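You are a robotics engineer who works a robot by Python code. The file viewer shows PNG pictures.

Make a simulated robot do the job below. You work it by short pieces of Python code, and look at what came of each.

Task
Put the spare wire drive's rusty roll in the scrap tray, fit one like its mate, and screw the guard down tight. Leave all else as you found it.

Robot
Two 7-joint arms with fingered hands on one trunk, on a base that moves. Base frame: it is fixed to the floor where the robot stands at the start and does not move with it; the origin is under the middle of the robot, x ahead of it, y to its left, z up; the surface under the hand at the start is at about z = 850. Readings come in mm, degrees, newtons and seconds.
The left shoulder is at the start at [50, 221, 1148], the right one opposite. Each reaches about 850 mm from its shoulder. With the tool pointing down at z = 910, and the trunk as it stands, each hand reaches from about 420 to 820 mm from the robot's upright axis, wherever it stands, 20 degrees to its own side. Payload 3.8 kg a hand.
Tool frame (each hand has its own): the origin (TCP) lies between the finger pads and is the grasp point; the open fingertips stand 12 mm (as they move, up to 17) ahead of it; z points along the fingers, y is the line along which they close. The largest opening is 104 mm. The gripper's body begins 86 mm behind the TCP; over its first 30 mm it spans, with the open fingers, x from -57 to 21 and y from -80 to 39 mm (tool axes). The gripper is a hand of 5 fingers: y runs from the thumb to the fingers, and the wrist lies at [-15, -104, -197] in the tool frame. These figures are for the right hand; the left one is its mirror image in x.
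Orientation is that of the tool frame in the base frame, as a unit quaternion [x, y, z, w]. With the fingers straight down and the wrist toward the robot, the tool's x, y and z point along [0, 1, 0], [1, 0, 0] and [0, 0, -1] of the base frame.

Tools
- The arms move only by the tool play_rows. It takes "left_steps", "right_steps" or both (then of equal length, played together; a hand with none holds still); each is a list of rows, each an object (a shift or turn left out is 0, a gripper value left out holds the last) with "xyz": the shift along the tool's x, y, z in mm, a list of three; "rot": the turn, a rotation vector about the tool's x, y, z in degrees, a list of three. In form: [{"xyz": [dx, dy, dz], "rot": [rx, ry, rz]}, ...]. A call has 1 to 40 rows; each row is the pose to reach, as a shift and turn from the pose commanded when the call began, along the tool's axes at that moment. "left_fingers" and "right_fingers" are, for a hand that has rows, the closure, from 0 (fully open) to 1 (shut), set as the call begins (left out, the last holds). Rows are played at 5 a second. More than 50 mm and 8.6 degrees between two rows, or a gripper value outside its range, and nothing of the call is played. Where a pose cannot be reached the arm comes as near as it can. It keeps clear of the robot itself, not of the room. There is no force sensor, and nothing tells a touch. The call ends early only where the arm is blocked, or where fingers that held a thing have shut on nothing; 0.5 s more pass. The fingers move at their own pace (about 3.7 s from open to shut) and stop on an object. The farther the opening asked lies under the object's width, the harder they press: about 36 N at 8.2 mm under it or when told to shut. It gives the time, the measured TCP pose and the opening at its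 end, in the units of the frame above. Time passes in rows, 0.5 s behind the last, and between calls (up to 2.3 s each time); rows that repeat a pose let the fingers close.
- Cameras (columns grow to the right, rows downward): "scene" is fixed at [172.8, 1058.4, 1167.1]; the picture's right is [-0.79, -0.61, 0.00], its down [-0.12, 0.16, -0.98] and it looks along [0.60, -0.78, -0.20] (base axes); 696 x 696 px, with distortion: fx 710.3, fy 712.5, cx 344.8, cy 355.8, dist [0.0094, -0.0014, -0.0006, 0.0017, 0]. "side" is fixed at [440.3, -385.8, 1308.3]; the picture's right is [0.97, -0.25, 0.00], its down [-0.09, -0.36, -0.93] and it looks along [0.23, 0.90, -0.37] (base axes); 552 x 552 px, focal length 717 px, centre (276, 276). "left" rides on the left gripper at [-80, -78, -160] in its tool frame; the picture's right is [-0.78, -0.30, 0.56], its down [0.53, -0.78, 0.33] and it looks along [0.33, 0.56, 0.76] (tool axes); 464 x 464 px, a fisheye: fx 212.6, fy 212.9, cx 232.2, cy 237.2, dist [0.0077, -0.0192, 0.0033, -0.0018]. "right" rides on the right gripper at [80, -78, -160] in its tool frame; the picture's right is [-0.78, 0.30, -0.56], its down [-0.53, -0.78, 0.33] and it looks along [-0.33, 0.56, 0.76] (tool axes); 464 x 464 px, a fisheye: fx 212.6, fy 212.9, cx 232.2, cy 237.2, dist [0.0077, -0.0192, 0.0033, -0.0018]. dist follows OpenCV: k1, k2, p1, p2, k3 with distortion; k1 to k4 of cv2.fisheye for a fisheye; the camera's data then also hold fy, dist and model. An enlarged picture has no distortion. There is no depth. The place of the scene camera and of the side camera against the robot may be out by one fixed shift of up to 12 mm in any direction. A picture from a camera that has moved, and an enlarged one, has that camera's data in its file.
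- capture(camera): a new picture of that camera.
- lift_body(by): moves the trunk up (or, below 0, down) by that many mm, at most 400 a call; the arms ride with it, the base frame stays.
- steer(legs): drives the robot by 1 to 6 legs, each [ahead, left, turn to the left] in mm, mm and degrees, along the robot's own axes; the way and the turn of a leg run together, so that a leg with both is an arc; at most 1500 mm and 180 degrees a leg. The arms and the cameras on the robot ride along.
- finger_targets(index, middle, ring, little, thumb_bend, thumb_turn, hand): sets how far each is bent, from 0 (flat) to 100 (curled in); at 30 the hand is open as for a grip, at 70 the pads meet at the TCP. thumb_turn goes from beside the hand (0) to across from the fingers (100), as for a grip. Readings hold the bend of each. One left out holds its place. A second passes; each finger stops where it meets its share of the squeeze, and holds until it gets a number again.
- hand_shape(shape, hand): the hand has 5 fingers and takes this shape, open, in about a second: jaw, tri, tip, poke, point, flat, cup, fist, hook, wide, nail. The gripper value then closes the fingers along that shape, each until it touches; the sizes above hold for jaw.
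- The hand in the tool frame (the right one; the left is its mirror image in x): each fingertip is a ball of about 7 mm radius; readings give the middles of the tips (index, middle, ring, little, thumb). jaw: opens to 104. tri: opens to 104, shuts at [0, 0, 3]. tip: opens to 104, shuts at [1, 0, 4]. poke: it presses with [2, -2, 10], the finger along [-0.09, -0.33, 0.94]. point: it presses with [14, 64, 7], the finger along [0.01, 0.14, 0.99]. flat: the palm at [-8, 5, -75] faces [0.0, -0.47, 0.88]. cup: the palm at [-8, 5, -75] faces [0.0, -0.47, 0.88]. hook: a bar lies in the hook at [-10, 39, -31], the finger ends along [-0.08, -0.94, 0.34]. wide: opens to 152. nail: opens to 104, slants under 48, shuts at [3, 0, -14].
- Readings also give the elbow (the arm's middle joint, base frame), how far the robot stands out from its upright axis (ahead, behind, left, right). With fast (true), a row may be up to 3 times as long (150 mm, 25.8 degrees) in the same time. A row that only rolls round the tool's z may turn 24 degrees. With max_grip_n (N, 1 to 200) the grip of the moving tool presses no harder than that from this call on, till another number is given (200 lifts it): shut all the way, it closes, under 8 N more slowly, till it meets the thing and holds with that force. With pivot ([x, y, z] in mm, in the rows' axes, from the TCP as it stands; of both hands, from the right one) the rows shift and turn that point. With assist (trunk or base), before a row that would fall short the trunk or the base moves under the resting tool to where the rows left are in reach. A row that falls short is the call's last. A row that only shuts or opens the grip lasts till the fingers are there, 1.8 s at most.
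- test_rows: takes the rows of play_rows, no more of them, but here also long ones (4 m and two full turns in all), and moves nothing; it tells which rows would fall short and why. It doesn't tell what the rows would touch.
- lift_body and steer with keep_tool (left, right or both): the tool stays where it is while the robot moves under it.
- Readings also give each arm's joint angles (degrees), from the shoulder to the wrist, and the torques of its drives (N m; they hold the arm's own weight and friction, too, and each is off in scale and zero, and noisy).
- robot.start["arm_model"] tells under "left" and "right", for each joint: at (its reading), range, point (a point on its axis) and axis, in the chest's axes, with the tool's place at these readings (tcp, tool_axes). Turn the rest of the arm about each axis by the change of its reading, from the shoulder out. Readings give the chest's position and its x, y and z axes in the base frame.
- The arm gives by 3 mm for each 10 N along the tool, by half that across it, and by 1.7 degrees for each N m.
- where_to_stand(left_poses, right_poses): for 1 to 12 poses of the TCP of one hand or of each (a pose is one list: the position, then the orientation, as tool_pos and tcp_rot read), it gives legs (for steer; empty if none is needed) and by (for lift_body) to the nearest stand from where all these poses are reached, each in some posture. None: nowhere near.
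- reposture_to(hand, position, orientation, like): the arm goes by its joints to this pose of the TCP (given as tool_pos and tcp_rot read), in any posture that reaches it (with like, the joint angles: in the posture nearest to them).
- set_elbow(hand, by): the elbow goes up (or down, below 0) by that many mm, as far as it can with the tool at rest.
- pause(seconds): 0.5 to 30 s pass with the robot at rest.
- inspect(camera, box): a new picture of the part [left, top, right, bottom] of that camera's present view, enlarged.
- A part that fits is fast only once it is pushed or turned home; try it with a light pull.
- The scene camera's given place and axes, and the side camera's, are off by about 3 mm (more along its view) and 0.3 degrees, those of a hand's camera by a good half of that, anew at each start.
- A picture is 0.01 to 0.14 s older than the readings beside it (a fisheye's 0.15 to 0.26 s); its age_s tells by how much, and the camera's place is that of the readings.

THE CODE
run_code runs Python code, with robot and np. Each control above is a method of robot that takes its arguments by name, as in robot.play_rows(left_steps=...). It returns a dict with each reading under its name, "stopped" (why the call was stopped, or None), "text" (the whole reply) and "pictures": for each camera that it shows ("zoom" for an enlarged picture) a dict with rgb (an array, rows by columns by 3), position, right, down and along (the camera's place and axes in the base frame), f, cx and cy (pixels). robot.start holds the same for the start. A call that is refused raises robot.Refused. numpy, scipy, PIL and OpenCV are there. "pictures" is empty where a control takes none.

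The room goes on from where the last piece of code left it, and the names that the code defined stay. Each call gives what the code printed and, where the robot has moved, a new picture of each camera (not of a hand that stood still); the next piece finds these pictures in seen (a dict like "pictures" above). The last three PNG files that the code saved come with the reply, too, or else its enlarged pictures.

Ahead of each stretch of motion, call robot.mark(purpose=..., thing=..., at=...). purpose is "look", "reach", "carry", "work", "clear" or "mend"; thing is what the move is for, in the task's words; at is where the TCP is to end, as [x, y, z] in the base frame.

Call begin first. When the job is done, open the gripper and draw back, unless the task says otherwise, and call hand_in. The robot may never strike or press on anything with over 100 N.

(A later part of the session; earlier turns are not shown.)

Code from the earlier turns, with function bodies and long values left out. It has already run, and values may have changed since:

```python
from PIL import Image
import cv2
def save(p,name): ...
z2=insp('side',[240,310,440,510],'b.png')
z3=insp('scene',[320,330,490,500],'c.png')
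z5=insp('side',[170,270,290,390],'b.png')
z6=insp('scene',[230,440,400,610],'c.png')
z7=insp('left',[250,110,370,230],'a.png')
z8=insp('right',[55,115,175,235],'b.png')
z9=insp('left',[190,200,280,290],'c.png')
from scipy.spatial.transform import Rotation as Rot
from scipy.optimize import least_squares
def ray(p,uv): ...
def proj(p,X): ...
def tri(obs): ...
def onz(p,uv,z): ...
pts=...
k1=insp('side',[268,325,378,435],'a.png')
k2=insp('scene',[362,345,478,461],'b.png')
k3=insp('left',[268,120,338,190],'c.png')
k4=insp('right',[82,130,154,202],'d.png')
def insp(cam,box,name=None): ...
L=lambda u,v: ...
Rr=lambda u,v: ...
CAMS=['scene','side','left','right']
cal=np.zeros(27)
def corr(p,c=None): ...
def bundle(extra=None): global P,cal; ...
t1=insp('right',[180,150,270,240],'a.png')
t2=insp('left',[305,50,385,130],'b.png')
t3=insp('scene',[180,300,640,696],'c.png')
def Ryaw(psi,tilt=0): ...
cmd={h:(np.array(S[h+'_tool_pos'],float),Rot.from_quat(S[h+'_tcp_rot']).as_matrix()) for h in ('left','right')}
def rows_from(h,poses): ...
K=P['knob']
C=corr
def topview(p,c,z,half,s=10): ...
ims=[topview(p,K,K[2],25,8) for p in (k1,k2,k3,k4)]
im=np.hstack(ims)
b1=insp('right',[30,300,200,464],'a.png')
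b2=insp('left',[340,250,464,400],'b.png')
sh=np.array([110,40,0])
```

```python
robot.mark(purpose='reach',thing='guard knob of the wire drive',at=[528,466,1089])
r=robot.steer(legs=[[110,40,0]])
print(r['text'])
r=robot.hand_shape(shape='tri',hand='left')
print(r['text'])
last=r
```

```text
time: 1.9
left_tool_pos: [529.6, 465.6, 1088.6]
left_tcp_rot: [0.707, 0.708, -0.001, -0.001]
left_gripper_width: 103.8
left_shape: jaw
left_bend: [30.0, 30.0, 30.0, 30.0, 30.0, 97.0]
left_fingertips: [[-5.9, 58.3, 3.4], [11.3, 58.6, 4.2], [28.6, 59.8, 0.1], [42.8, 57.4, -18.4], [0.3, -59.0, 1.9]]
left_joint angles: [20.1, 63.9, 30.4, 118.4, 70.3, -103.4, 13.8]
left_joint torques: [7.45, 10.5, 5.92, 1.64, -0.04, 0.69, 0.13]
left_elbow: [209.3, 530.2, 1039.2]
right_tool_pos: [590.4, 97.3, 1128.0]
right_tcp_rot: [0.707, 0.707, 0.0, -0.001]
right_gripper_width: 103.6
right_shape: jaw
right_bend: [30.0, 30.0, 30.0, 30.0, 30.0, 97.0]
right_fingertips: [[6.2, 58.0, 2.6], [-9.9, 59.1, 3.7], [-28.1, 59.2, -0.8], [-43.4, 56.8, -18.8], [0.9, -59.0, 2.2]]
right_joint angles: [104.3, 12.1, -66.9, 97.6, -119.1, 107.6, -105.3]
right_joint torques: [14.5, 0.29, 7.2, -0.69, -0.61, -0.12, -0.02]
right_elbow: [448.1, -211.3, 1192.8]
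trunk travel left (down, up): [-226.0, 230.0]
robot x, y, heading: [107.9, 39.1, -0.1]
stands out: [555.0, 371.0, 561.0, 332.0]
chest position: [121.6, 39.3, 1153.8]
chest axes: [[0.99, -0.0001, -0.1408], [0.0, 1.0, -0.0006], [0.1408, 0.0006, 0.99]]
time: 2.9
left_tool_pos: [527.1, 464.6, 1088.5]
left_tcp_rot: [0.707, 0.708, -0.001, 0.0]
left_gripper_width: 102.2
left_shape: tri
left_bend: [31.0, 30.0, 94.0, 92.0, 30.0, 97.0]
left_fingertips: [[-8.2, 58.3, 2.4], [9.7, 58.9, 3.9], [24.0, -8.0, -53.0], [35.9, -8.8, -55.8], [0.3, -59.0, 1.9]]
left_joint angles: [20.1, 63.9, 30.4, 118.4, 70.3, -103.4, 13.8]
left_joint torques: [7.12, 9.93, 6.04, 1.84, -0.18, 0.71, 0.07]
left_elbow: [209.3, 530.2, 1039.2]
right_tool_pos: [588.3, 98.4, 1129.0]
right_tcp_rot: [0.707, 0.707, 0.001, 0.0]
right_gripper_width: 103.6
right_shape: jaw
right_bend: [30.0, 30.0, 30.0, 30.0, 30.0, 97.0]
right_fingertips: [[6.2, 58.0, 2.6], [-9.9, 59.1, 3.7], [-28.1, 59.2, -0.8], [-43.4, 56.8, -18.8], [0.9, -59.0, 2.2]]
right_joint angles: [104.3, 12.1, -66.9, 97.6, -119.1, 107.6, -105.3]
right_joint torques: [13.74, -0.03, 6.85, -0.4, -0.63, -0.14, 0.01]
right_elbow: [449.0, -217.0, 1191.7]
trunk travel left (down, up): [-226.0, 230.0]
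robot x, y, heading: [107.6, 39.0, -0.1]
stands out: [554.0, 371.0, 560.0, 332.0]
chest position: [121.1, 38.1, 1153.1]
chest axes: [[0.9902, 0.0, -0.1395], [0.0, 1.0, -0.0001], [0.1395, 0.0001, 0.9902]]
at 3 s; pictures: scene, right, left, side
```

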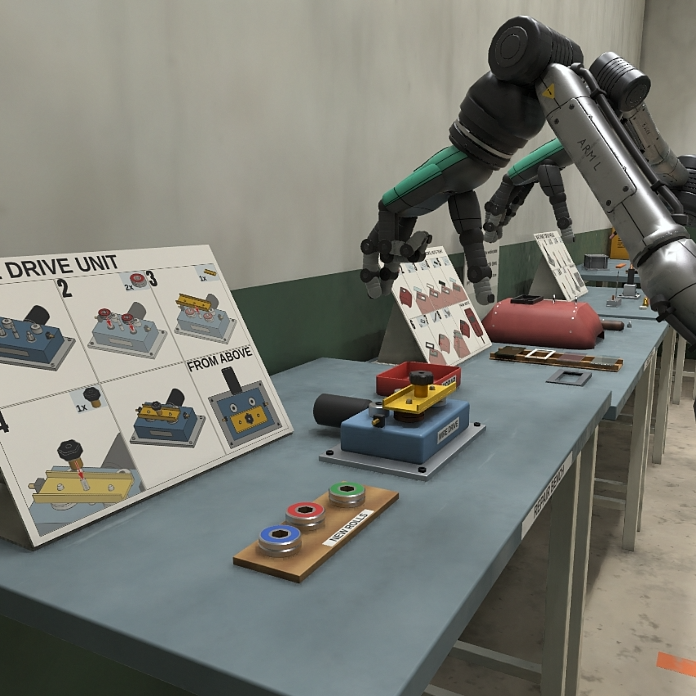

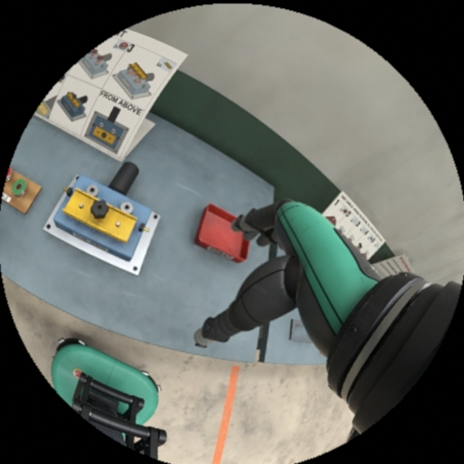

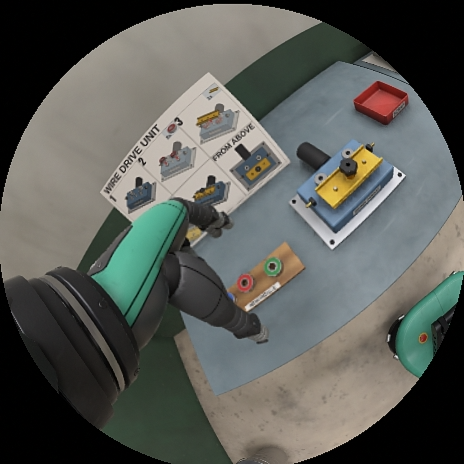

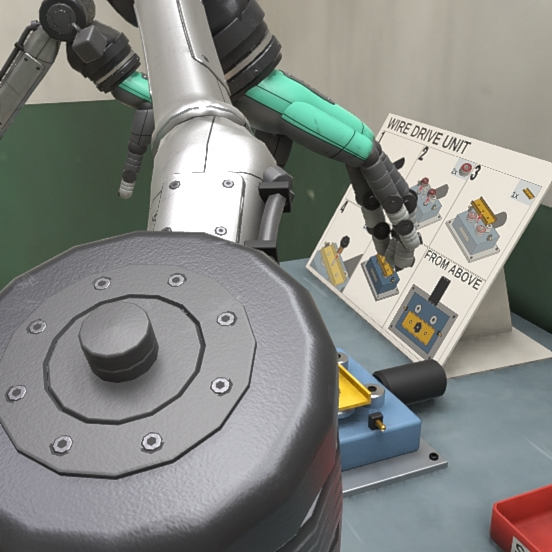

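```python
AM=robot.start['arm_model']
def chest(r=None):
    r=r or last
    return np.array(r['chest position']),np.array(r['chest axes']).T
def fk(h,q):
    m=AM[h];R=np.eye(3);t=np.zeros(3);ps=[];ax=[]
    for i in range(7):
        a=np.array(m['axis'][i]);a/=np.linalg.norm(a);p=np.array(m['point'][i])
        ps.append(R@p+t);ax.append(R@a)
        Ri=Rot.from_rotvec(a*np.radians(q[i]-m['at'][i])).as_matrix()
        t=t+R@(p-Ri@p);R=R@Ri
    c,A=chest()
    return A@(R@np.array(m['tcp'])+t)+c,A@R@np.array(m['tool_axes']).T,np.array(ps)@A.T+c,np.array(ax)@A.T
def ik(h,q,p,R):
    q=np.array(q,float);rg=np.array(AM[h]['range'])
    for it in range(60):
        x,Rx,ps,ax=fk(h,q)
        e=np.concatenate([(p-x)/300,Rot.from_matrix(R@Rx.T).as_rotvec()])
        if np.linalg.norm(e)<1e-4:break
        J=np.vstack([np.cross(ax,x-ps).T/300,ax.T])
        q=np.clip(q+np.degrees(J.T@np.linalg.solve(J@J.T+1e-3*np.eye(6),e)),rg[:,0],rg[:,1])
    return q,np.linalg.norm(e),ps
def sync(h,r=None):
    r=r or last
    cmd[h]=(np.array(r[h+'_tool_pos'],float),Rot.from_quat(r[h+'_tcp_rot']).as_matrix())
for h in cmd: sync(h)
print(fk('right',last['right_joint angles'])[2])
for tgt,yaw in [((470,-140,1000),15),((450,-100,980),25),((520,-120,960),9)]:
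    q=last['right_joint angles'];print(tgt)
    for s in np.linspace(0,1,7)[1:]:
        q,e,ps=ik('right',q,cmd['right'][0]*(1-s)+s*np.array(tgt),Ryaw(yaw*s));print(q.round(),round(e,3),ps[3].round(),ps[5].round())
m1=insp('left',[312,135,388,211]);m2=insp('right',[60,172,142,254])
def big(ps,name,f=2): Image.fromarray(np.hstack([cv2.resize(k['rgb'],(928,928),interpolation=cv2.INTER_CUBIC) for k in ps])).save(name)
big([m1,m2],'a.png')
for n in ['knob','pinL','pinR','idL','idR','gFL','gFR','gBL','gBR']: print(n,proj(C(m1),P[n])*2+.5,proj(C(m2),P[n])*2+[928.5,.5])
```

```text
[[ 160.44 -114.1  1147.78]
 [ 160.44 -183.1  1147.78]
 [ 245.57 -201.56 1157.18]
 [ 448.61 -217.79 1191.25]
 [ 479.65 -123.9  1237.26]
 [ 483.88   81.11 1325.01]
 [ 517.     81.12 1281.09]]
(470, -140, 1000)
[ 100.   21.  -66.  109. -118.  107. -105.] 0.0 [ 442. -261. 1172.] [ 465.   39. 1305.]
[  96.   30.  -64.  120. -117.  106. -106.] 0.0 [ 427. -307. 1153.] [ 446.   -5. 1283.]
[  92.   40.  -62.  129. -116.  103. -109.] 0.0 [ 400. -352. 1136.] [ 428.  -49. 1262.]
[  87.   52.  -59.  138. -114.   98. -113.] 0.0 [ 359. -397. 1124.] [ 409.  -93. 1240.]
[  81.   66.  -56.  144. -112.   89. -118.] 0.025 [ 301. -439. 1122.] [ 396. -139. 1220.]
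[  75.   83.  -54.  144. -109.   76. -126.] 0.189 [ 220. -470. 1142.] [ 404. -204. 1203.]
(450, -100, 980)
[ 100.   20.  -66.  110. -118.  107. -106.] 0.0 [ 443. -259. 1170.] [ 462.   43. 1301.]
[  96.   29.  -65.  121. -117.  104. -107.] 0.0 [ 429. -301. 1150.] [ 441.    2. 1277.]
[  91.   38.  -63.  130. -116.  101. -110.] 0.0 [ 405. -344. 1131.] [ 420.  -38. 1252.]
[  86.   49.  -61.  139. -116.   95. -115.] 0.0 [ 369. -387. 1117.] [ 400.  -78. 1227.]
[  80.   62.  -59.  144. -115.   87. -121.] 0.078 [ 317. -429. 1112.] [ 397. -123. 1204.]
[  73.   79.  -57.  144. -112.   73. -129.] 0.28 [ 239. -465. 1129.] [ 408. -188. 1180.]
(520, -120, 960)
[ 100.   20.  -67.  108. -119.  107. -105.] 0.0 [ 443. -258. 1170.] [ 473.   44. 1298.]
[  96.   29.  -67.  117. -120.  104. -106.] 0.0 [ 430. -300. 1149.] [ 462.    5. 1270.]
[  91.   38.  -66.  125. -120.  101. -107.] 0.0 [ 407. -341. 1131.] [ 451.  -34. 1242.]
[  87.   48.  -66.  132. -121.   96. -110.] 0.0 [ 375. -381. 1117.] [ 440.  -73. 1214.]
[  82.   58.  -66.  138. -123.   89. -114.] 0.0 [ 333. -418. 1110.] [ 430. -112. 1185.]
[  76.   70.  -66.  142. -124.   80. -118.] 0.0 [ 283. -447. 1112.] [ 419. -151. 1157.]
knob [373.86 463.48] [1466.78  455.97]
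pinL [224.75 676.53] [1260.17  426.46]
pinR [552.41 402.67] [1652.56  587.45]
idL [ 98.58 603.83] [1374.94  307.23]
idR [387.13 353.06] [1725.44  466.42]
gFL [194.35 819.85] [1023.6  443. ]
gFR [791.44 336.02] [1731.74  715.66]
gBL [ 47.75 699.99] [1175.43  274.97]
gBR [573.17 248.26] [1812.5   554.73]
at 3 s; pictures: a.png
```

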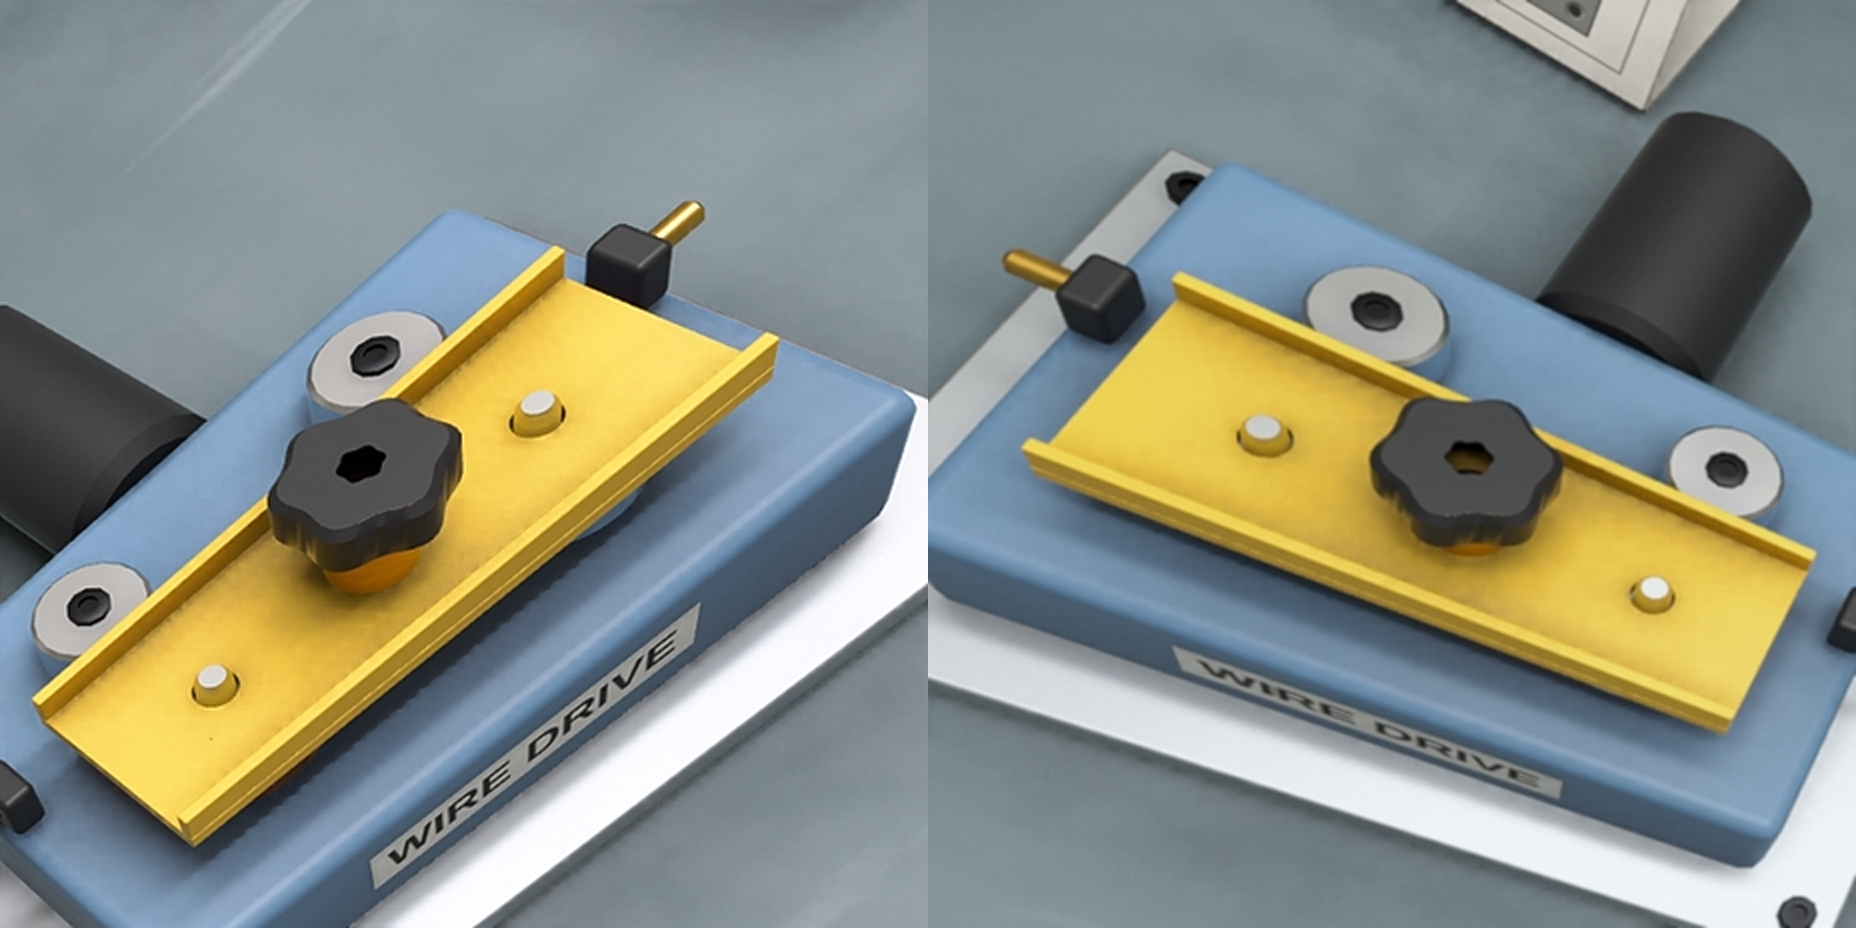

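```python
m1b=insp('left',[312,135,388,211]);m2b=insp('right',[60,172,142,254])
with np.printoptions(precision=4):
    for p in (k3,m1,m1b,k4,m2,m2b): print({k:v for k,v in p.items() if k!='rgb'})
g=lambda p:cv2.cvtColor(p['rgb'],cv2.COLOR_RGB2GRAY).astype(np.float32)
print(cv2.phaseCorrelate(g(m1),g(m1b)),cv2.phaseCorrelate(g(m2),g(m2b)))
r=robot.capture(camera='left');print(r['text'])
```

```text
{'position': array([ 338.4,  344.7, 1249.5]), 'right': array([-0.2959, -0.7756, -0.5576]), 'down': array([-0.7774,  0.5348, -0.3313]), 'along': array([ 0.5552,  0.3354, -0.7612]), 'f': 1022.4, 'cx': -171.3, 'cy': 696.4, 'age_s': 0.226, 'cam': 'left'}
{'position': array([ 449.5,  386.1, 1249.1]), 'right': array([-0.295 , -0.7759, -0.5575]), 'down': array([-0.7771,  0.5343, -0.3325]), 'along': array([ 0.5559,  0.3351, -0.7607]), 'f': 752.6, 'cx': -298.1, 'cy': 530.2, 'age_s': 0.233, 'cam': 'left'}
{'position': array([ 449.5,  386.1, 1249.1]), 'right': array([-0.295 , -0.7759, -0.5575]), 'down': array([-0.7771,  0.5343, -0.3325]), 'along': array([ 0.5559,  0.3351, -0.7607]), 'f': 752.6, 'cx': -298.1, 'cy': 530.2, 'age_s': 0.233, 'cam': 'left'}
{'position': array([ 400.6,  139.6, 1287.5]), 'right': array([ 0.2962, -0.7769,  0.5555]), 'down': array([-0.7769, -0.5344, -0.333 ]), 'along': array([ 0.5556, -0.333 , -0.7619]), 'f': 801.2, 'cx': 775.5, 'cy': 578.2, 'age_s': 0.181, 'cam': 'right'}
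{'position': array([ 510.6,  178.9, 1287.6]), 'right': array([ 0.2963, -0.7759,  0.557 ]), 'down': array([-0.7775, -0.5347, -0.3311]), 'along': array([ 0.5546, -0.335 , -0.7617]), 'f': 708.2, 'cx': 784.4, 'cy': 343.7, 'age_s': 0.188, 'cam': 'right'}
{'position': array([ 510.6,  178.9, 1287.6]), 'right': array([ 0.2963, -0.7759,  0.557 ]), 'down': array([-0.7775, -0.5347, -0.3311]), 'along': array([ 0.5546, -0.335 , -0.7617]), 'f': 708.2, 'cx': 784.4, 'cy': 343.7, 'age_s': 0.188, 'cam': 'right'}
((-0.0033043832428063524, 0.00637394285041637), 0.9770576336648729) ((-0.005889025273432935, -0.0019735349505083377), 0.9701791132820977)
taken
at 3 s; pictures: 033_zoom.png, 034_zoom.png
```

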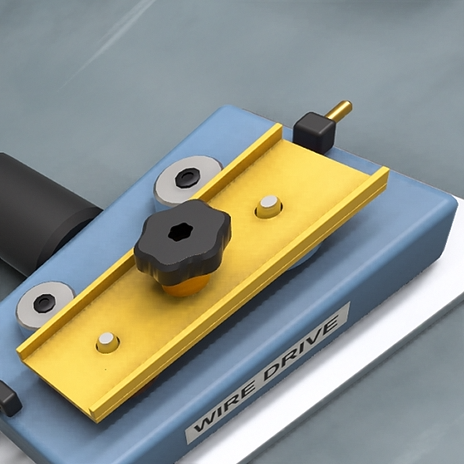

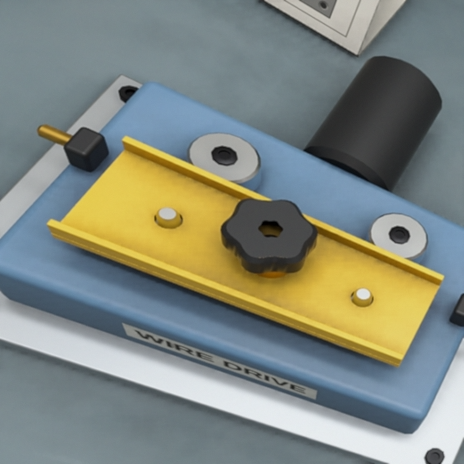

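```python
from scipy.interpolate import PchipInterpolator
st={'left':np.array([528.4,464.7,1089.0,0.]),'right':np.array([588.5,98.2,1128.0,0.])}   # commanded x,y,z,yaw
def setcmd():
    for h in st: cmd[h]=(st[h][:3].copy(),Ryaw(st[h][3]))
setcmd()
def path(h,wps,mm=38,deg=8.2,n=None,ramp=2.5):
    W=np.array([st[h]]+[np.array(w,float) for w in wps])
    d=np.maximum(np.maximum(np.linalg.norm(np.diff(W[:,:3],axis=0),axis=1)/mm,abs(np.diff(W[:,3]))/deg),1e-3)
    if len(W)==2: D=W[0]+np.linspace(0,1,600)[:,None]*(W[1]-W[0])
    else:
        t=np.concatenate([[0],np.cumsum(d**0.7)]);D=PchipInterpolator(t,W)(np.linspace(0,t[-1],600))
    s=np.concatenate([[0],np.cumsum(np.maximum(np.linalg.norm(np.diff(D[:,:3],axis=0),axis=1)/mm,abs(np.diff(D[:,3]))/deg)+1e-9)])
    def prof(n):
        i=np.arange(n);return np.minimum(1,np.minimum(i+1,n-i)/ramp)
    if n is None:
        n=1
        while prof(n).sum()<s[-1]: n+=1
    u=np.cumsum(prof(n));u=u/u[-1]*s[-1]
    return np.stack([np.interp(u,s,D[:,k]) for k in range(4)],1)
def mkrows(**paths):
    n=max(len(v) for v in paths.values());setcmd()
    return {h+'_steps':rows_from(h,[(w[:3],Ryaw(w[3])) for w in list(v)+[v[-1]]*(n-len(v))]) for h,v in paths.items()}
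def rep(h,r=None):
    r=r or last
    e=(Rot.from_quat(r[h+'_tcp_rot'])*Rot.from_matrix(Ryaw(st[h][3])).inv()).as_rotvec(degrees=True)
    print(h,'t',r['time'],'cmd',st[h],'err',np.array(r[h+'_tool_pos'])-st[h][:3],'rot',e,'w',r[h+'_gripper_width'],'stopped',r['stopped'])
    print('   tips',r[h+'_fingertips'],'\n   q',r[h+'_joint angles'],'tq',r[h+'_joint torques'],'elbow',r[h+'_elbow'],'chest',r['chest position'])
hist=[]
def play(left=None,right=None,lf=None,rf=None,**kw):
    global last
    paths={h:np.array(v,float) for h,v in (('left',left),('right',right)) if v is not None}
    a=mkrows(**paths)
    if lf is not None:a['left_fingers']=lf
    if rf is not None:a['right_fingers']=rf
    r=robot.play_rows(**a,**kw);last=r
    for h,v in paths.items(): st[h]=v[-1].copy();rep(h);hist.append((h,st[h].copy(),{k:x for k,x in r.items() if k!='pictures'}))
    if r['stopped']: print(r['text']);raise RuntimeError('stopped')
    return r
def test(**paths): print(robot.test_rows(**mkrows(**paths))['text'])
PARK=np.array([600,-270,935,9.])
pl=path('left',[[K[0],K[1],990,-141]]);pr=path('right',[[600,-60,1000,4],PARK])
print(len(pl),len(pr));test(left=pl,right=pr)
for h,pp in (('left',pl),('right',pr)):
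    q=last[h+'_joint angles']
    for i,w in enumerate(pp):
        q,e,ps=ik(h,q,w[:3],Ryaw(w[3]))
        if i%2==0 or i==len(pp)-1: print(q.round(),round(e,3),ps[3].round(),ps[5].round())
sp=seen['side'];sp['cam']='side';sc=seen['scene'];sc['cam']='scene'
print('sheet top right approx',tri([(C(sc),(209,245)),(C(sp),(562,168))]))
```

```text
19 13
every row is in reach
left fingertips at the last pose, as now bent (base frame): [[602.0, 243.0, 987.0], [612.0, 229.0, 986.0], [674.0, 259.0, 1043.0], [682.0, 251.0, 1046.0], [698.0, 310.0, 988.0]]
right fingertips at the last pose, as now bent (base frame): [[656.0, -255.0, 932.0], [660.0, -272.0, 931.0], [662.0, -289.0, 935.0], [663.0, -304.0, 954.0], [541.0, -280.0, 933.0]]
[  21.   64.   30.  118.   72. -103.   11.] 0.0 [ 211.  528. 1041.] [ 428.  481. 1284.]
[ 24.  64.  24. 114.  79. -99.  -1.] 0.0 [ 218.  527. 1043.] [ 449.  487. 1274.]
[ 30.  65.  14. 109.  87. -96. -14.] 0.0 [ 231.  527. 1051.] [ 480.  489. 1262.]
[ 41.  63.   1. 102.  93. -97. -28.] 0.0 [ 256.  520. 1054.] [ 517.  486. 1251.]
[  51.   58.   -9.   95.   95. -102.  -42.] 0.0 [ 291.  503. 1050.] [ 559.  476. 1240.]
[  59.   51.  -16.   87.   95. -109.  -55.] 0.0 [ 327.  480. 1049.] [ 602.  458. 1228.]
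[  66.   44.  -24.   78.   95. -115.  -69.] 0.0 [ 360.  454. 1056.] [ 646.  431. 1217.]
[  78.   43.  -44.   68.  103. -115.  -85.] 0.0 [ 382.  443. 1090.] [ 687.  397. 1205.]
[  91.   38.  -67.   57.  112. -115. -103.] 0.002 [ 407.  417. 1130.] [ 724.  355. 1194.]
[  99.   33.  -83.   50.  119. -115. -115.] 0.002 [ 422.  392. 1154.] [ 743.  327. 1187.]
[ 103.   14.  -67.  100. -120.  107. -105.] 0.0 [ 448. -227. 1184.] [ 485.   73. 1314.]
[  97.   25.  -69.  109. -122.  102. -107.] 0.0 [ 437. -281. 1152.] [ 491.   23. 1267.]
[  90.   38.  -69.  118. -124.   95. -111.] 0.0 [ 407. -341. 1125.] [ 496.  -38. 1221.]
[  85.   52.  -69.  123. -124.   86. -118.] 0.0 [ 359. -397. 1111.] [ 497. -107. 1186.]
[  79.   66.  -68.  126. -122.   75. -127.] 0.0 [ 300. -439. 1113.] [ 498. -180. 1159.]
[  76.   78.  -68.  124. -117.   64. -138.] 0.0 [ 244. -464. 1126.] [ 499. -255. 1140.]
[  74.   84.  -68.  121. -112.   57. -147.] 0.0 [ 217. -471. 1135.] [ 499. -301. 1132.]
sheet top right approx (array([ 974.  ,  350.02, 1111.09]), array([1.03, 1.03]))
at 3 s; pictures: scene, side
```

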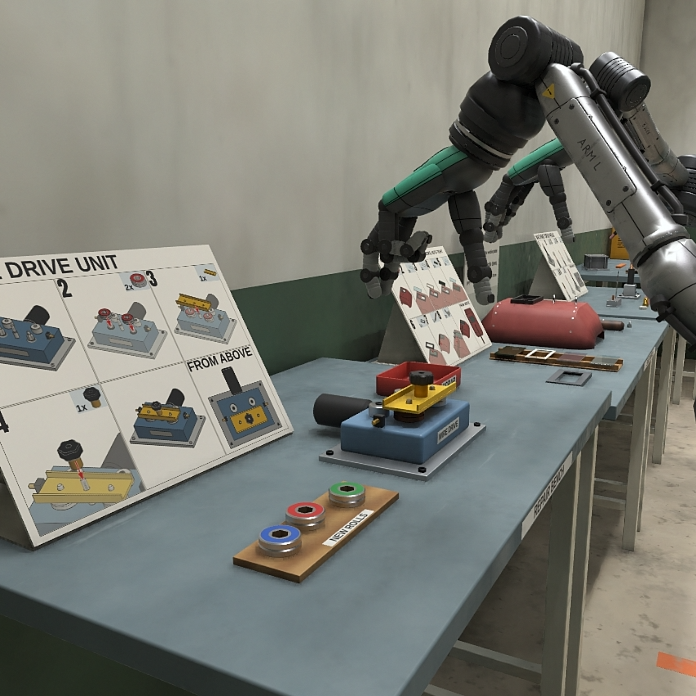

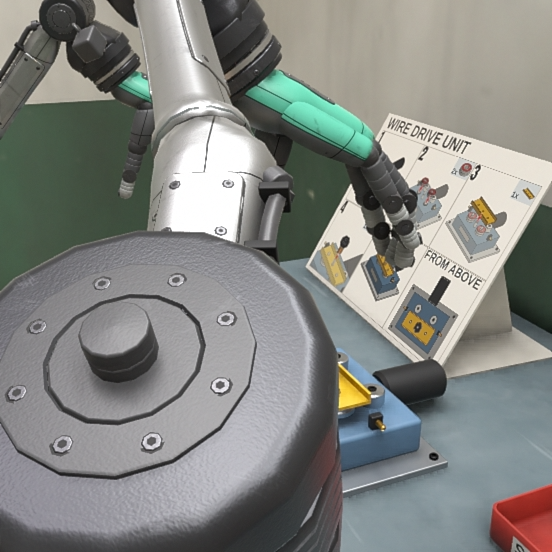

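```python
robot.mark(purpose='reach',thing='guard knob',at=[K[0],K[1],975])
pl=path('left',[[K[0]-10,K[1]+15,1003,-122],[K[0],K[1],975,-141]]);pr=path('right',[[600,-60,1000,4],PARK],n=len(pl)-3)
play(left=pl,right=pr,lf=0.5)
def projraw(p,X):
    d=np.array(X,float)-p['position'];v=np.array([d@p['right'],d@p['down'],d@p['along']])
    if p['cam'] in('left','right'):
        rr=np.hypot(v[0],v[1]);th=np.arctan2(rr,v[2]);k=[0.0077,-0.0192,0.0033,-0.0018]
        td=th*(1+k[0]*th**2+k[1]*th**4+k[2]*th**6+k[3]*th**8)
        return np.array([232.2+212.6*td*v[0]/rr,237.2+212.9*td*v[1]/rr]),212.7/np.linalg.norm(v)
    return proj(p,X),p['f']/v[2]
def look(cam,X,half=50,name=None):
    p=robot.capture(camera=cam)['pictures'][cam];p['cam']=cam
    uv,s=projraw(C(p),X);N=p['rgb'].shape[0];hw=int(max(half*s,20))
    u,v=np.clip(np.round(uv),hw,N-hw)
    z=insp(cam,[u-hw,v-hw,u+hw,v+hw],name)
    if cam in st: z['st']=st[cam].copy()
    return z
def sheet(ps,name,marks=(),size=696):
    ims=[]
    for p in ps:
        f=size/p['rgb'].shape[0];im=cv2.resize(p['rgb'],None,fx=f,fy=f,interpolation=cv2.INTER_CUBIC)
        for X in marks:
            uv=(proj(C(p),X)+.5)*f-.5;cv2.drawMarker(im,tuple(int(round(a)) for a in uv),(255,0,255),cv2.MARKER_CROSS,12,1)
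        ims.append(im)
    Image.fromarray(np.hstack(ims)).save(name)
def tipsW(h): return st[h][:3]+np.array(last[h+'_fingertips'])@Ryaw(st[h][3]).T
v1=[look(c,K+[0,0,5],60) for c in ('left','side','scene')]
sheet(v1,'a.png',[P[n] for n in ['knob','pinL','pinR','idL','idR','gFL','gFR','gBL','gBR']]+list(tipsW('left')[[0,1,4]]))
```

```text
left t 7.0 cmd [ 652.2   273.05  975.   -141.  ] err [-1.5  -0.05 -0.5 ] rot [-0.16  0.2  -0.03] w 51.7 stopped None
   tips [[-7.6, 33.0, 3.9], [8.5, 33.5, 3.2], [25.0, -6.9, -55.8], [36.1, -7.3, -62.5], [-0.1, -34.4, 3.0]] 
   q [94.6, 32.6, -77.5, 50.0, 114.6, -115.3, -114.8] tq [16.96, 0.16, 6.23, 1.71, 0.6, -0.24, 0.14] elbow [421.7, 393.0, 1139.7] chest [121.2, 37.8, 1153.3]
right t 7.0 cmd [ 600. -270.  935.    9.] err [-0.6 -0.4 -1. ] rot [0.   0.   0.08] w 103.6 stopped None
   tips [[6.2, 58.0, 2.6], [-9.9, 59.1, 3.7], [-28.1, 59.2, -0.8], [-43.4, 56.8, -18.8], [0.9, -59.0, 2.2]] 
   q [82.1, 84.7, -76.5, 120.7, -111.6, 56.2, -147.2] tq [8.1, 1.94, 7.68, 0.2, -0.29, -0.71, 0.11] elbow [214.3, -469.0, 1139.6] chest [121.2, 37.8, 1153.3]
at 7 s; pictures: scene, right, left, side
```

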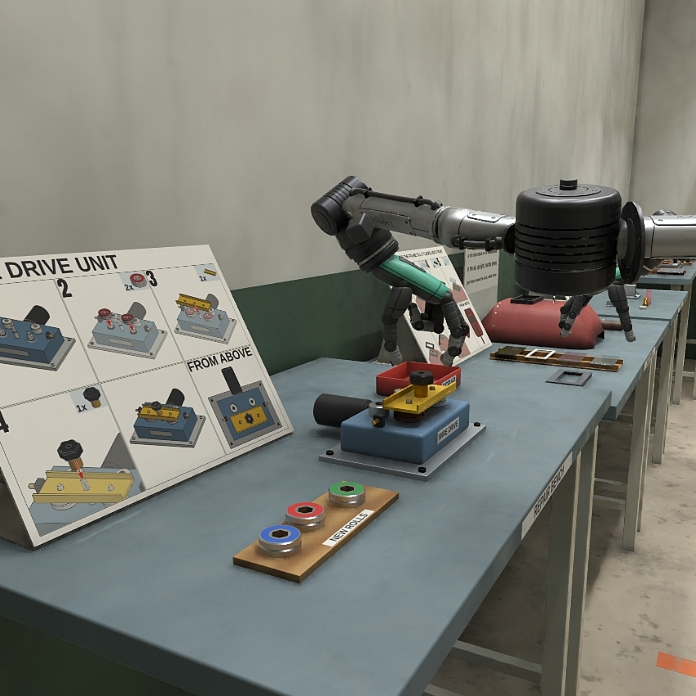

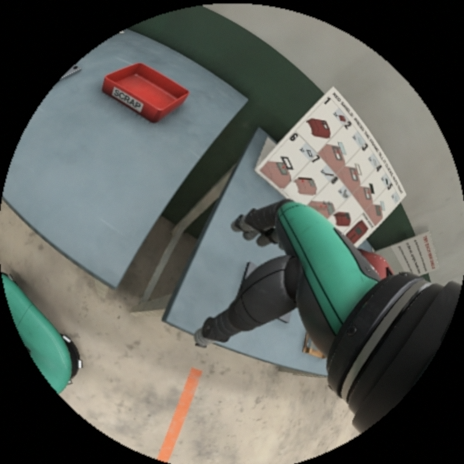

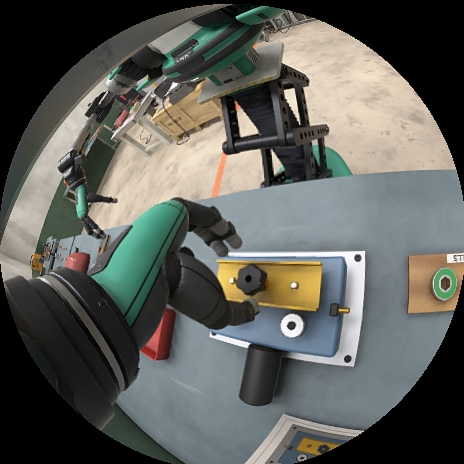

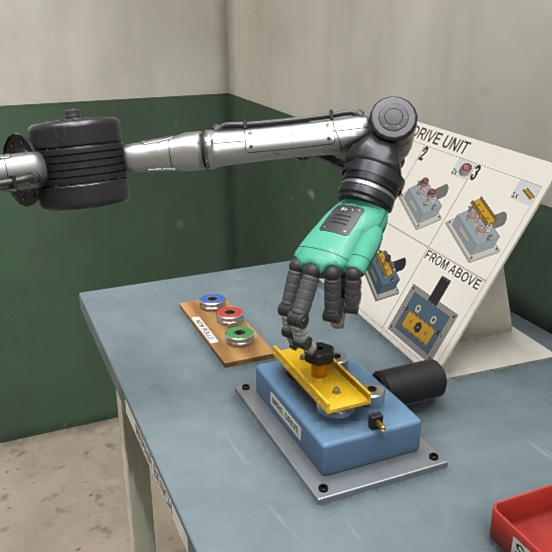

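View /workdir/runs/start0/a.png

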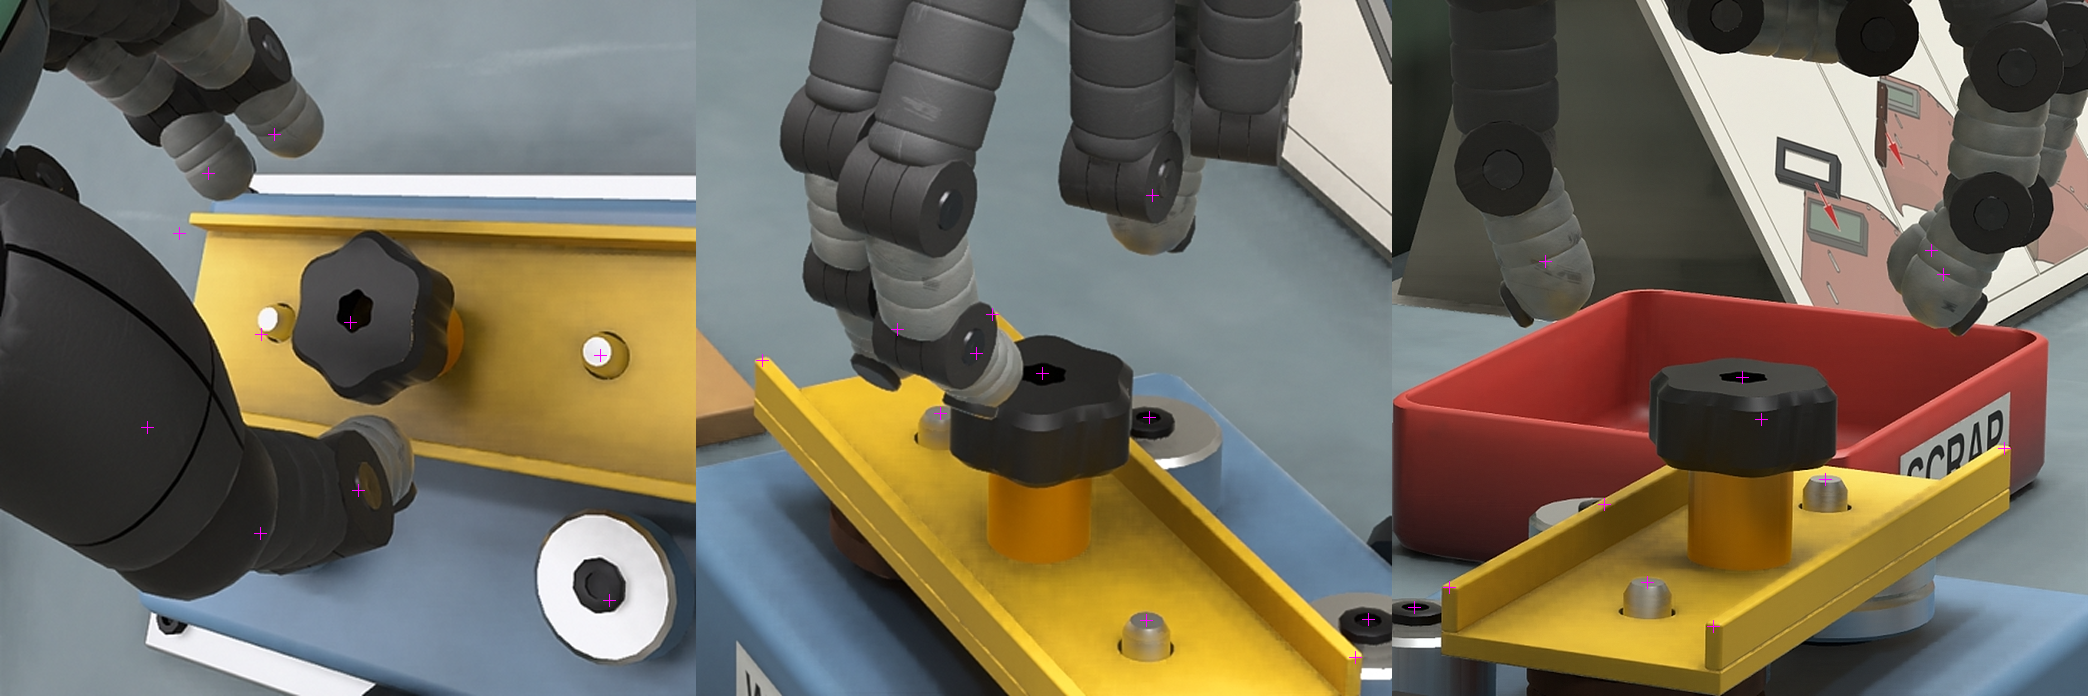

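```python
v1=[look(c,K+[0,0,5],60) for c in ('left','side','scene')]
NM=['knob','pinL','pinR','idL','idR','gFL','gFR','gBL','gBR']
sheet(v1,'b.png',[P[n] for n in NM]+list(tipsW('left')[[0,1,4]]))
print(v1[0]['position'], st['left'][:3]+Ryaw(-141)@np.array([-80,-78,-160]))
```

```text
[ 661.5  385.1 1132.1] [ 662.47  384.31 1135.  ]
at 7 s; pictures: none, as the robot has not moved
```

View /workdir/runs/start0/b.png

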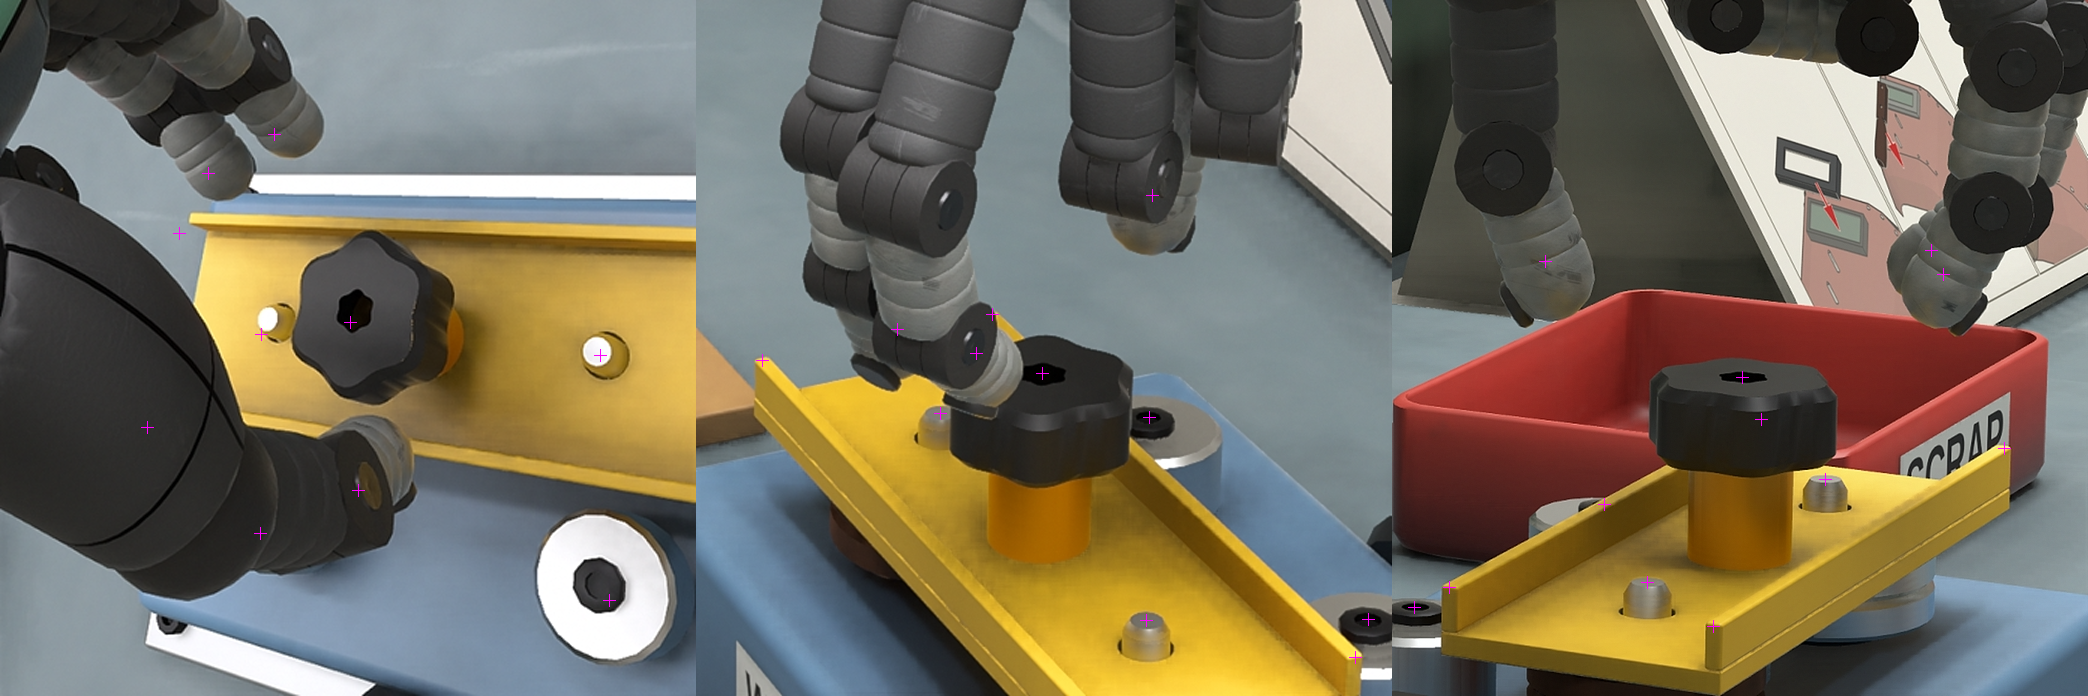

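```python
for p in (z7,z9,k3): p['st']=np.array([418.3,425.6,1089.1,0]);
for p in (z8,k4): p['st']=np.array([478.6,58.7,1127.8,0])
m1['st']=np.array([528.2,464.7,1088.9,0]);m2['st']=np.array([588.5,98.2,1128.2,0])
MOUNT={'left':np.array([-80,-78,-160.]),'right':np.array([80,-78,-160.])}
def Mof(p): return np.stack([p['right'],p['down'],p['along']],1)
with np.printoptions(precision=4):
    for p in (k3,m1,v1[0],k4,m2):
        Rt=Ryaw(p['st'][3]);print(Rt.T@(p['position']-p['st'][:3]),(Rt.T@Mof(p)).T.ravel())
```

```text
[ -80.9  -79.9 -160.4] [-0.7756 -0.2959  0.5576  0.5348 -0.7774  0.3313  0.3354  0.5552  0.7612]
[ -78.6  -78.7 -160.2] [-0.7759 -0.295   0.5575  0.5343 -0.7771  0.3325  0.3351  0.5559  0.7607]
[ -81.2263  -77.7451 -157.1   ] [-0.7763 -0.293   0.5582  0.5345 -0.7753  0.3364  0.3342  0.5595  0.7585]
[  80.9  -78.  -159.7] [-0.7769  0.2962 -0.5555 -0.5344 -0.7769  0.333  -0.333   0.5556  0.7619]
[  80.7  -77.9 -159.4] [-0.7759  0.2963 -0.557  -0.5347 -0.7775  0.3311 -0.335   0.5546  0.7617]
at 7 s; pictures: none, as the robot has not moved
```

```python
Ml=np.array([[-0.7763,-0.2958,0.5567],[0.5345,-0.7772,0.3322],[0.3343,0.5555,0.7613]]).T
u,_,vt=np.linalg.svd(Ml);Ml=u@vt
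Mr=np.diag([-1,1,1.])@Ml@np.diag([-1,1,1.])
MAX={'left':Ml,'right':Mr}
voff={}
def vkey(p): return (p['cam'],)+tuple(np.round(p['st'],1))
def corr(p,c=None,vo=None):
    c=cal if c is None else c; vo=voff if vo is None else vo
    i=CAMS.index(p['cam']); t=c[3+6*i:6+6*i]; r=c[6+6*i:9+6*i]
    M=Mof(p);pos=p['position']
    if 'st' in p:
        o=vo.get(vkey(p),np.zeros(6))
        Rt=Rot.from_rotvec(np.radians(o[3:])).as_matrix()@Ryaw(p['st'][3]);M=Rt@MAX[p['cam']];pos=p['st'][:3]+o[:3]+Rt@MOUNT[p['cam']]
    M2=M@Rot.from_rotvec(np.radians(r)).as_matrix()
    q=dict(p); q['position']=pos+M@t+(c[:3] if i<2 else 0)
    q['right'],q['down'],q['along']=M2.T
    return q
C=corr
def addobs(p,d,size,x0=0):
    f=size/p['rgb'].shape[0]
    for n,(u,v) in d.items(): pts.setdefault(n,[]).append((p,((u-x0+.5)/f-.5,(v+.5)/f-.5)))
addobs(m1,dict(knob=(361,464),pinL=(211,677),pinR=(537,402),idL=(88,606),idR=(375,355),gFL=(183,821),gFR=(773,336),gBL=(38,699),gBR=(559,248)),928)
addobs(m2,dict(knob=(1467,458),pinL=(1262,428),pinR=(1654,587),idL=(1377,311),idR=(1727,468),gFL=(1026,443),gFR=(1732,714),gBL=(1176,275),gBR=(1814,555)),928,928)
addobs(v1[0],dict(knob=(355,310),pinL=(597,351),pinR=(268,319),idL=(599,586),gFR=(191,217)),696)
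GRP=[('sFL','sFR','sBR','sBL'),('green','red','blue'),('gFL','gFR','gBL','gBR'),('pinL','pinR'),('idL','idR')]
def bundle():
    global cal,P,voff
    names=list(pts);vk=sorted({vkey(p) for n in names for p,_ in pts[n] if 'st' in p});nv=len(vk)
    X0=np.array([tri([(corr(p),uv) for p,uv in pts[n]])[0] for n in names])
    sig=np.array([6]*3+[2,2,3,.2,.2,.2]*2+[1.3,1.3,2,.15,.15,.15]*2+[.5,.5,.5,.1,.1,.1]*nv);n0=27+6*nv
    def f(x):
        c=x[:27];vo=dict(zip(vk,x[27:n0].reshape(-1,6)));X=x[n0:].reshape(-1,3);r=[x[:n0]/sig];cache={}
        for n,Xi in zip(names,X):
            for p,uv in pts[n]:
                if id(p) not in cache: cache[id(p)]=corr(p,c,vo)
                q=cache[id(p)];d=np.linalg.norm(Xi-q['position'])
                r.append((proj(q,Xi)-uv)/np.hypot(0.8,0.2*q['f']/d))
        D=dict(zip(names,X))
        for grp in GRP:
            zz=np.array([D[g][2] for g in grp]); r.append((zz-zz.mean())/0.2)
        return np.concatenate(r)
    s=least_squares(f,np.concatenate([cal,np.zeros(6*nv),X0.ravel()]))
    cal=s.x[:27];voff=dict(zip(vk,s.x[27:n0].reshape(-1,6)));P=dict(zip(names,s.x[n0:].reshape(-1,3)))
    sd=np.sqrt(np.diag(np.linalg.inv(s.jac.T@s.jac)))
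    print('cost',s.cost,len(s.fun),'sd',sd[n0:n0+3]);print(cal[:3]);print(cal[3:].reshape(4,6));print(s.x[27:n0].reshape(-1,6))
    for n in names: print(n,P[n],tri([(corr(p),uv) for p,uv in pts[n]])[1])
bundle()
sheet(v1,'b.png',[P[n] for n in NM]+list(tipsW('left')[[0,1,4]]))
```

```text
cost 74.07724371744442 232 sd [0.51 0.48 1.45]
[-2.75  8.95  0.43]
[[-0.95 -0.55 -1.31 -0.17 -0.07 -0.05]
 [-0.77  0.62  0.21 -0.14  0.04  0.08]
 [ 0.91  0.46 -2.97 -0.17 -0.2  -0.03]
 [ 0.07  0.24  0.86 -0.01  0.07  0.08]]
[[-0.   -0.2  -0.28  0.02  0.04 -0.16]
 [-0.07  0.09 -0.11  0.09  0.   -0.15]
 [ 0.09  0.09  0.43 -0.03  0.05  0.39]
 [ 0.07  0.3   0.05  0.03 -0.02  0.01]
 [-0.07 -0.34 -0.09 -0.04 -0.   -0.05]]
knob [652.41 272.63 951.63] [0.23 0.16 0.22 0.14 0.24 0.25 0.23]
pinL [646.47 311.96 924.29] [0.4  0.23 0.31 0.04 0.17 0.24 0.88]
pinR [658.49 233.16 924.52] [0.11 0.33 0.24 0.12 0.38 0.3  0.76]
sFL [590.8  367.61 860.07] [0.25 0.32 0.31 0.61 0.24]
sFR [623.01 163.11 860.12] [0.33 0.34 0.51 0.67]
sBR [749.45 182.54 860.12] [0.39 0.39]
sBL [716.46 389.41 860.22] [0.28 0.59 0.45 0.2 ]
green [609.41 492.95 870.22] [0.09 0.19 0.27]
red [609.46 562.18 870.15] [0.27 0.19 0.26]
blue [593.34 617.32 870.03] [0.01 0.01]
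gFL [618.74 335.49 926.93] [0.29 0.12 0.62 0.5  0.42 0.33]
gFR [639.32 202.08 927.07] [0.56 0.05 0.5  0.48 0.56 0.56 1.58]
gBL [665.37 342.61 927.16] [0.3  0.18 0.26 0.23 0.22 0.28]
gBR [686.39 209.45 927.05] [0.51 0.21 0.25 0.13 0.06]
idL [689.14 318.47 914.34] [0.35 0.22 0.35 0.35 0.57 0.48 1.15]
idR [701.23 239.98 914.35] [0.11 0.23 0.16 0.23 0.21]
at 7 s; pictures: none, as the robot has not moved
```

```python
for n in pts: pts[n]=[(p,uv) for p,uv in pts[n] if p is not v1[0]]
last=robot.pause(seconds=0.5);rep('left')
import io,contextlib
with contextlib.redirect_stdout(io.StringIO()): bundle()
v1=[look(c,K+[0,0,5],60) for c in ('left','side','scene')]
sheet(v1,'b.png',[P[n] for n in NM]+list(tipsW('left')[[0,1,4]]))
```

```text
left t 7.6 cmd [ 652.2   273.05  975.   -141.  ] err [-1.3   0.05 -0.6 ] rot [-0.05  0.15  0.07] w 51.7 stopped None
   tips [[-7.6, 33.0, 3.9], [8.5, 33.5, 3.2], [25.0, -6.9, -55.8], [36.1, -7.3, -62.5], [-0.1, -34.4, 3.0]] 
   q [94.6, 32.6, -77.5, 50.0, 114.5, -115.3, -114.7] tq [16.66, -0.78, 6.28, 1.17, 0.67, -0.33, 0.12] elbow [423.0, 392.3, 1139.1] chest [121.3, 37.9, 1153.3]
at 8 s; pictures: scene, side
```

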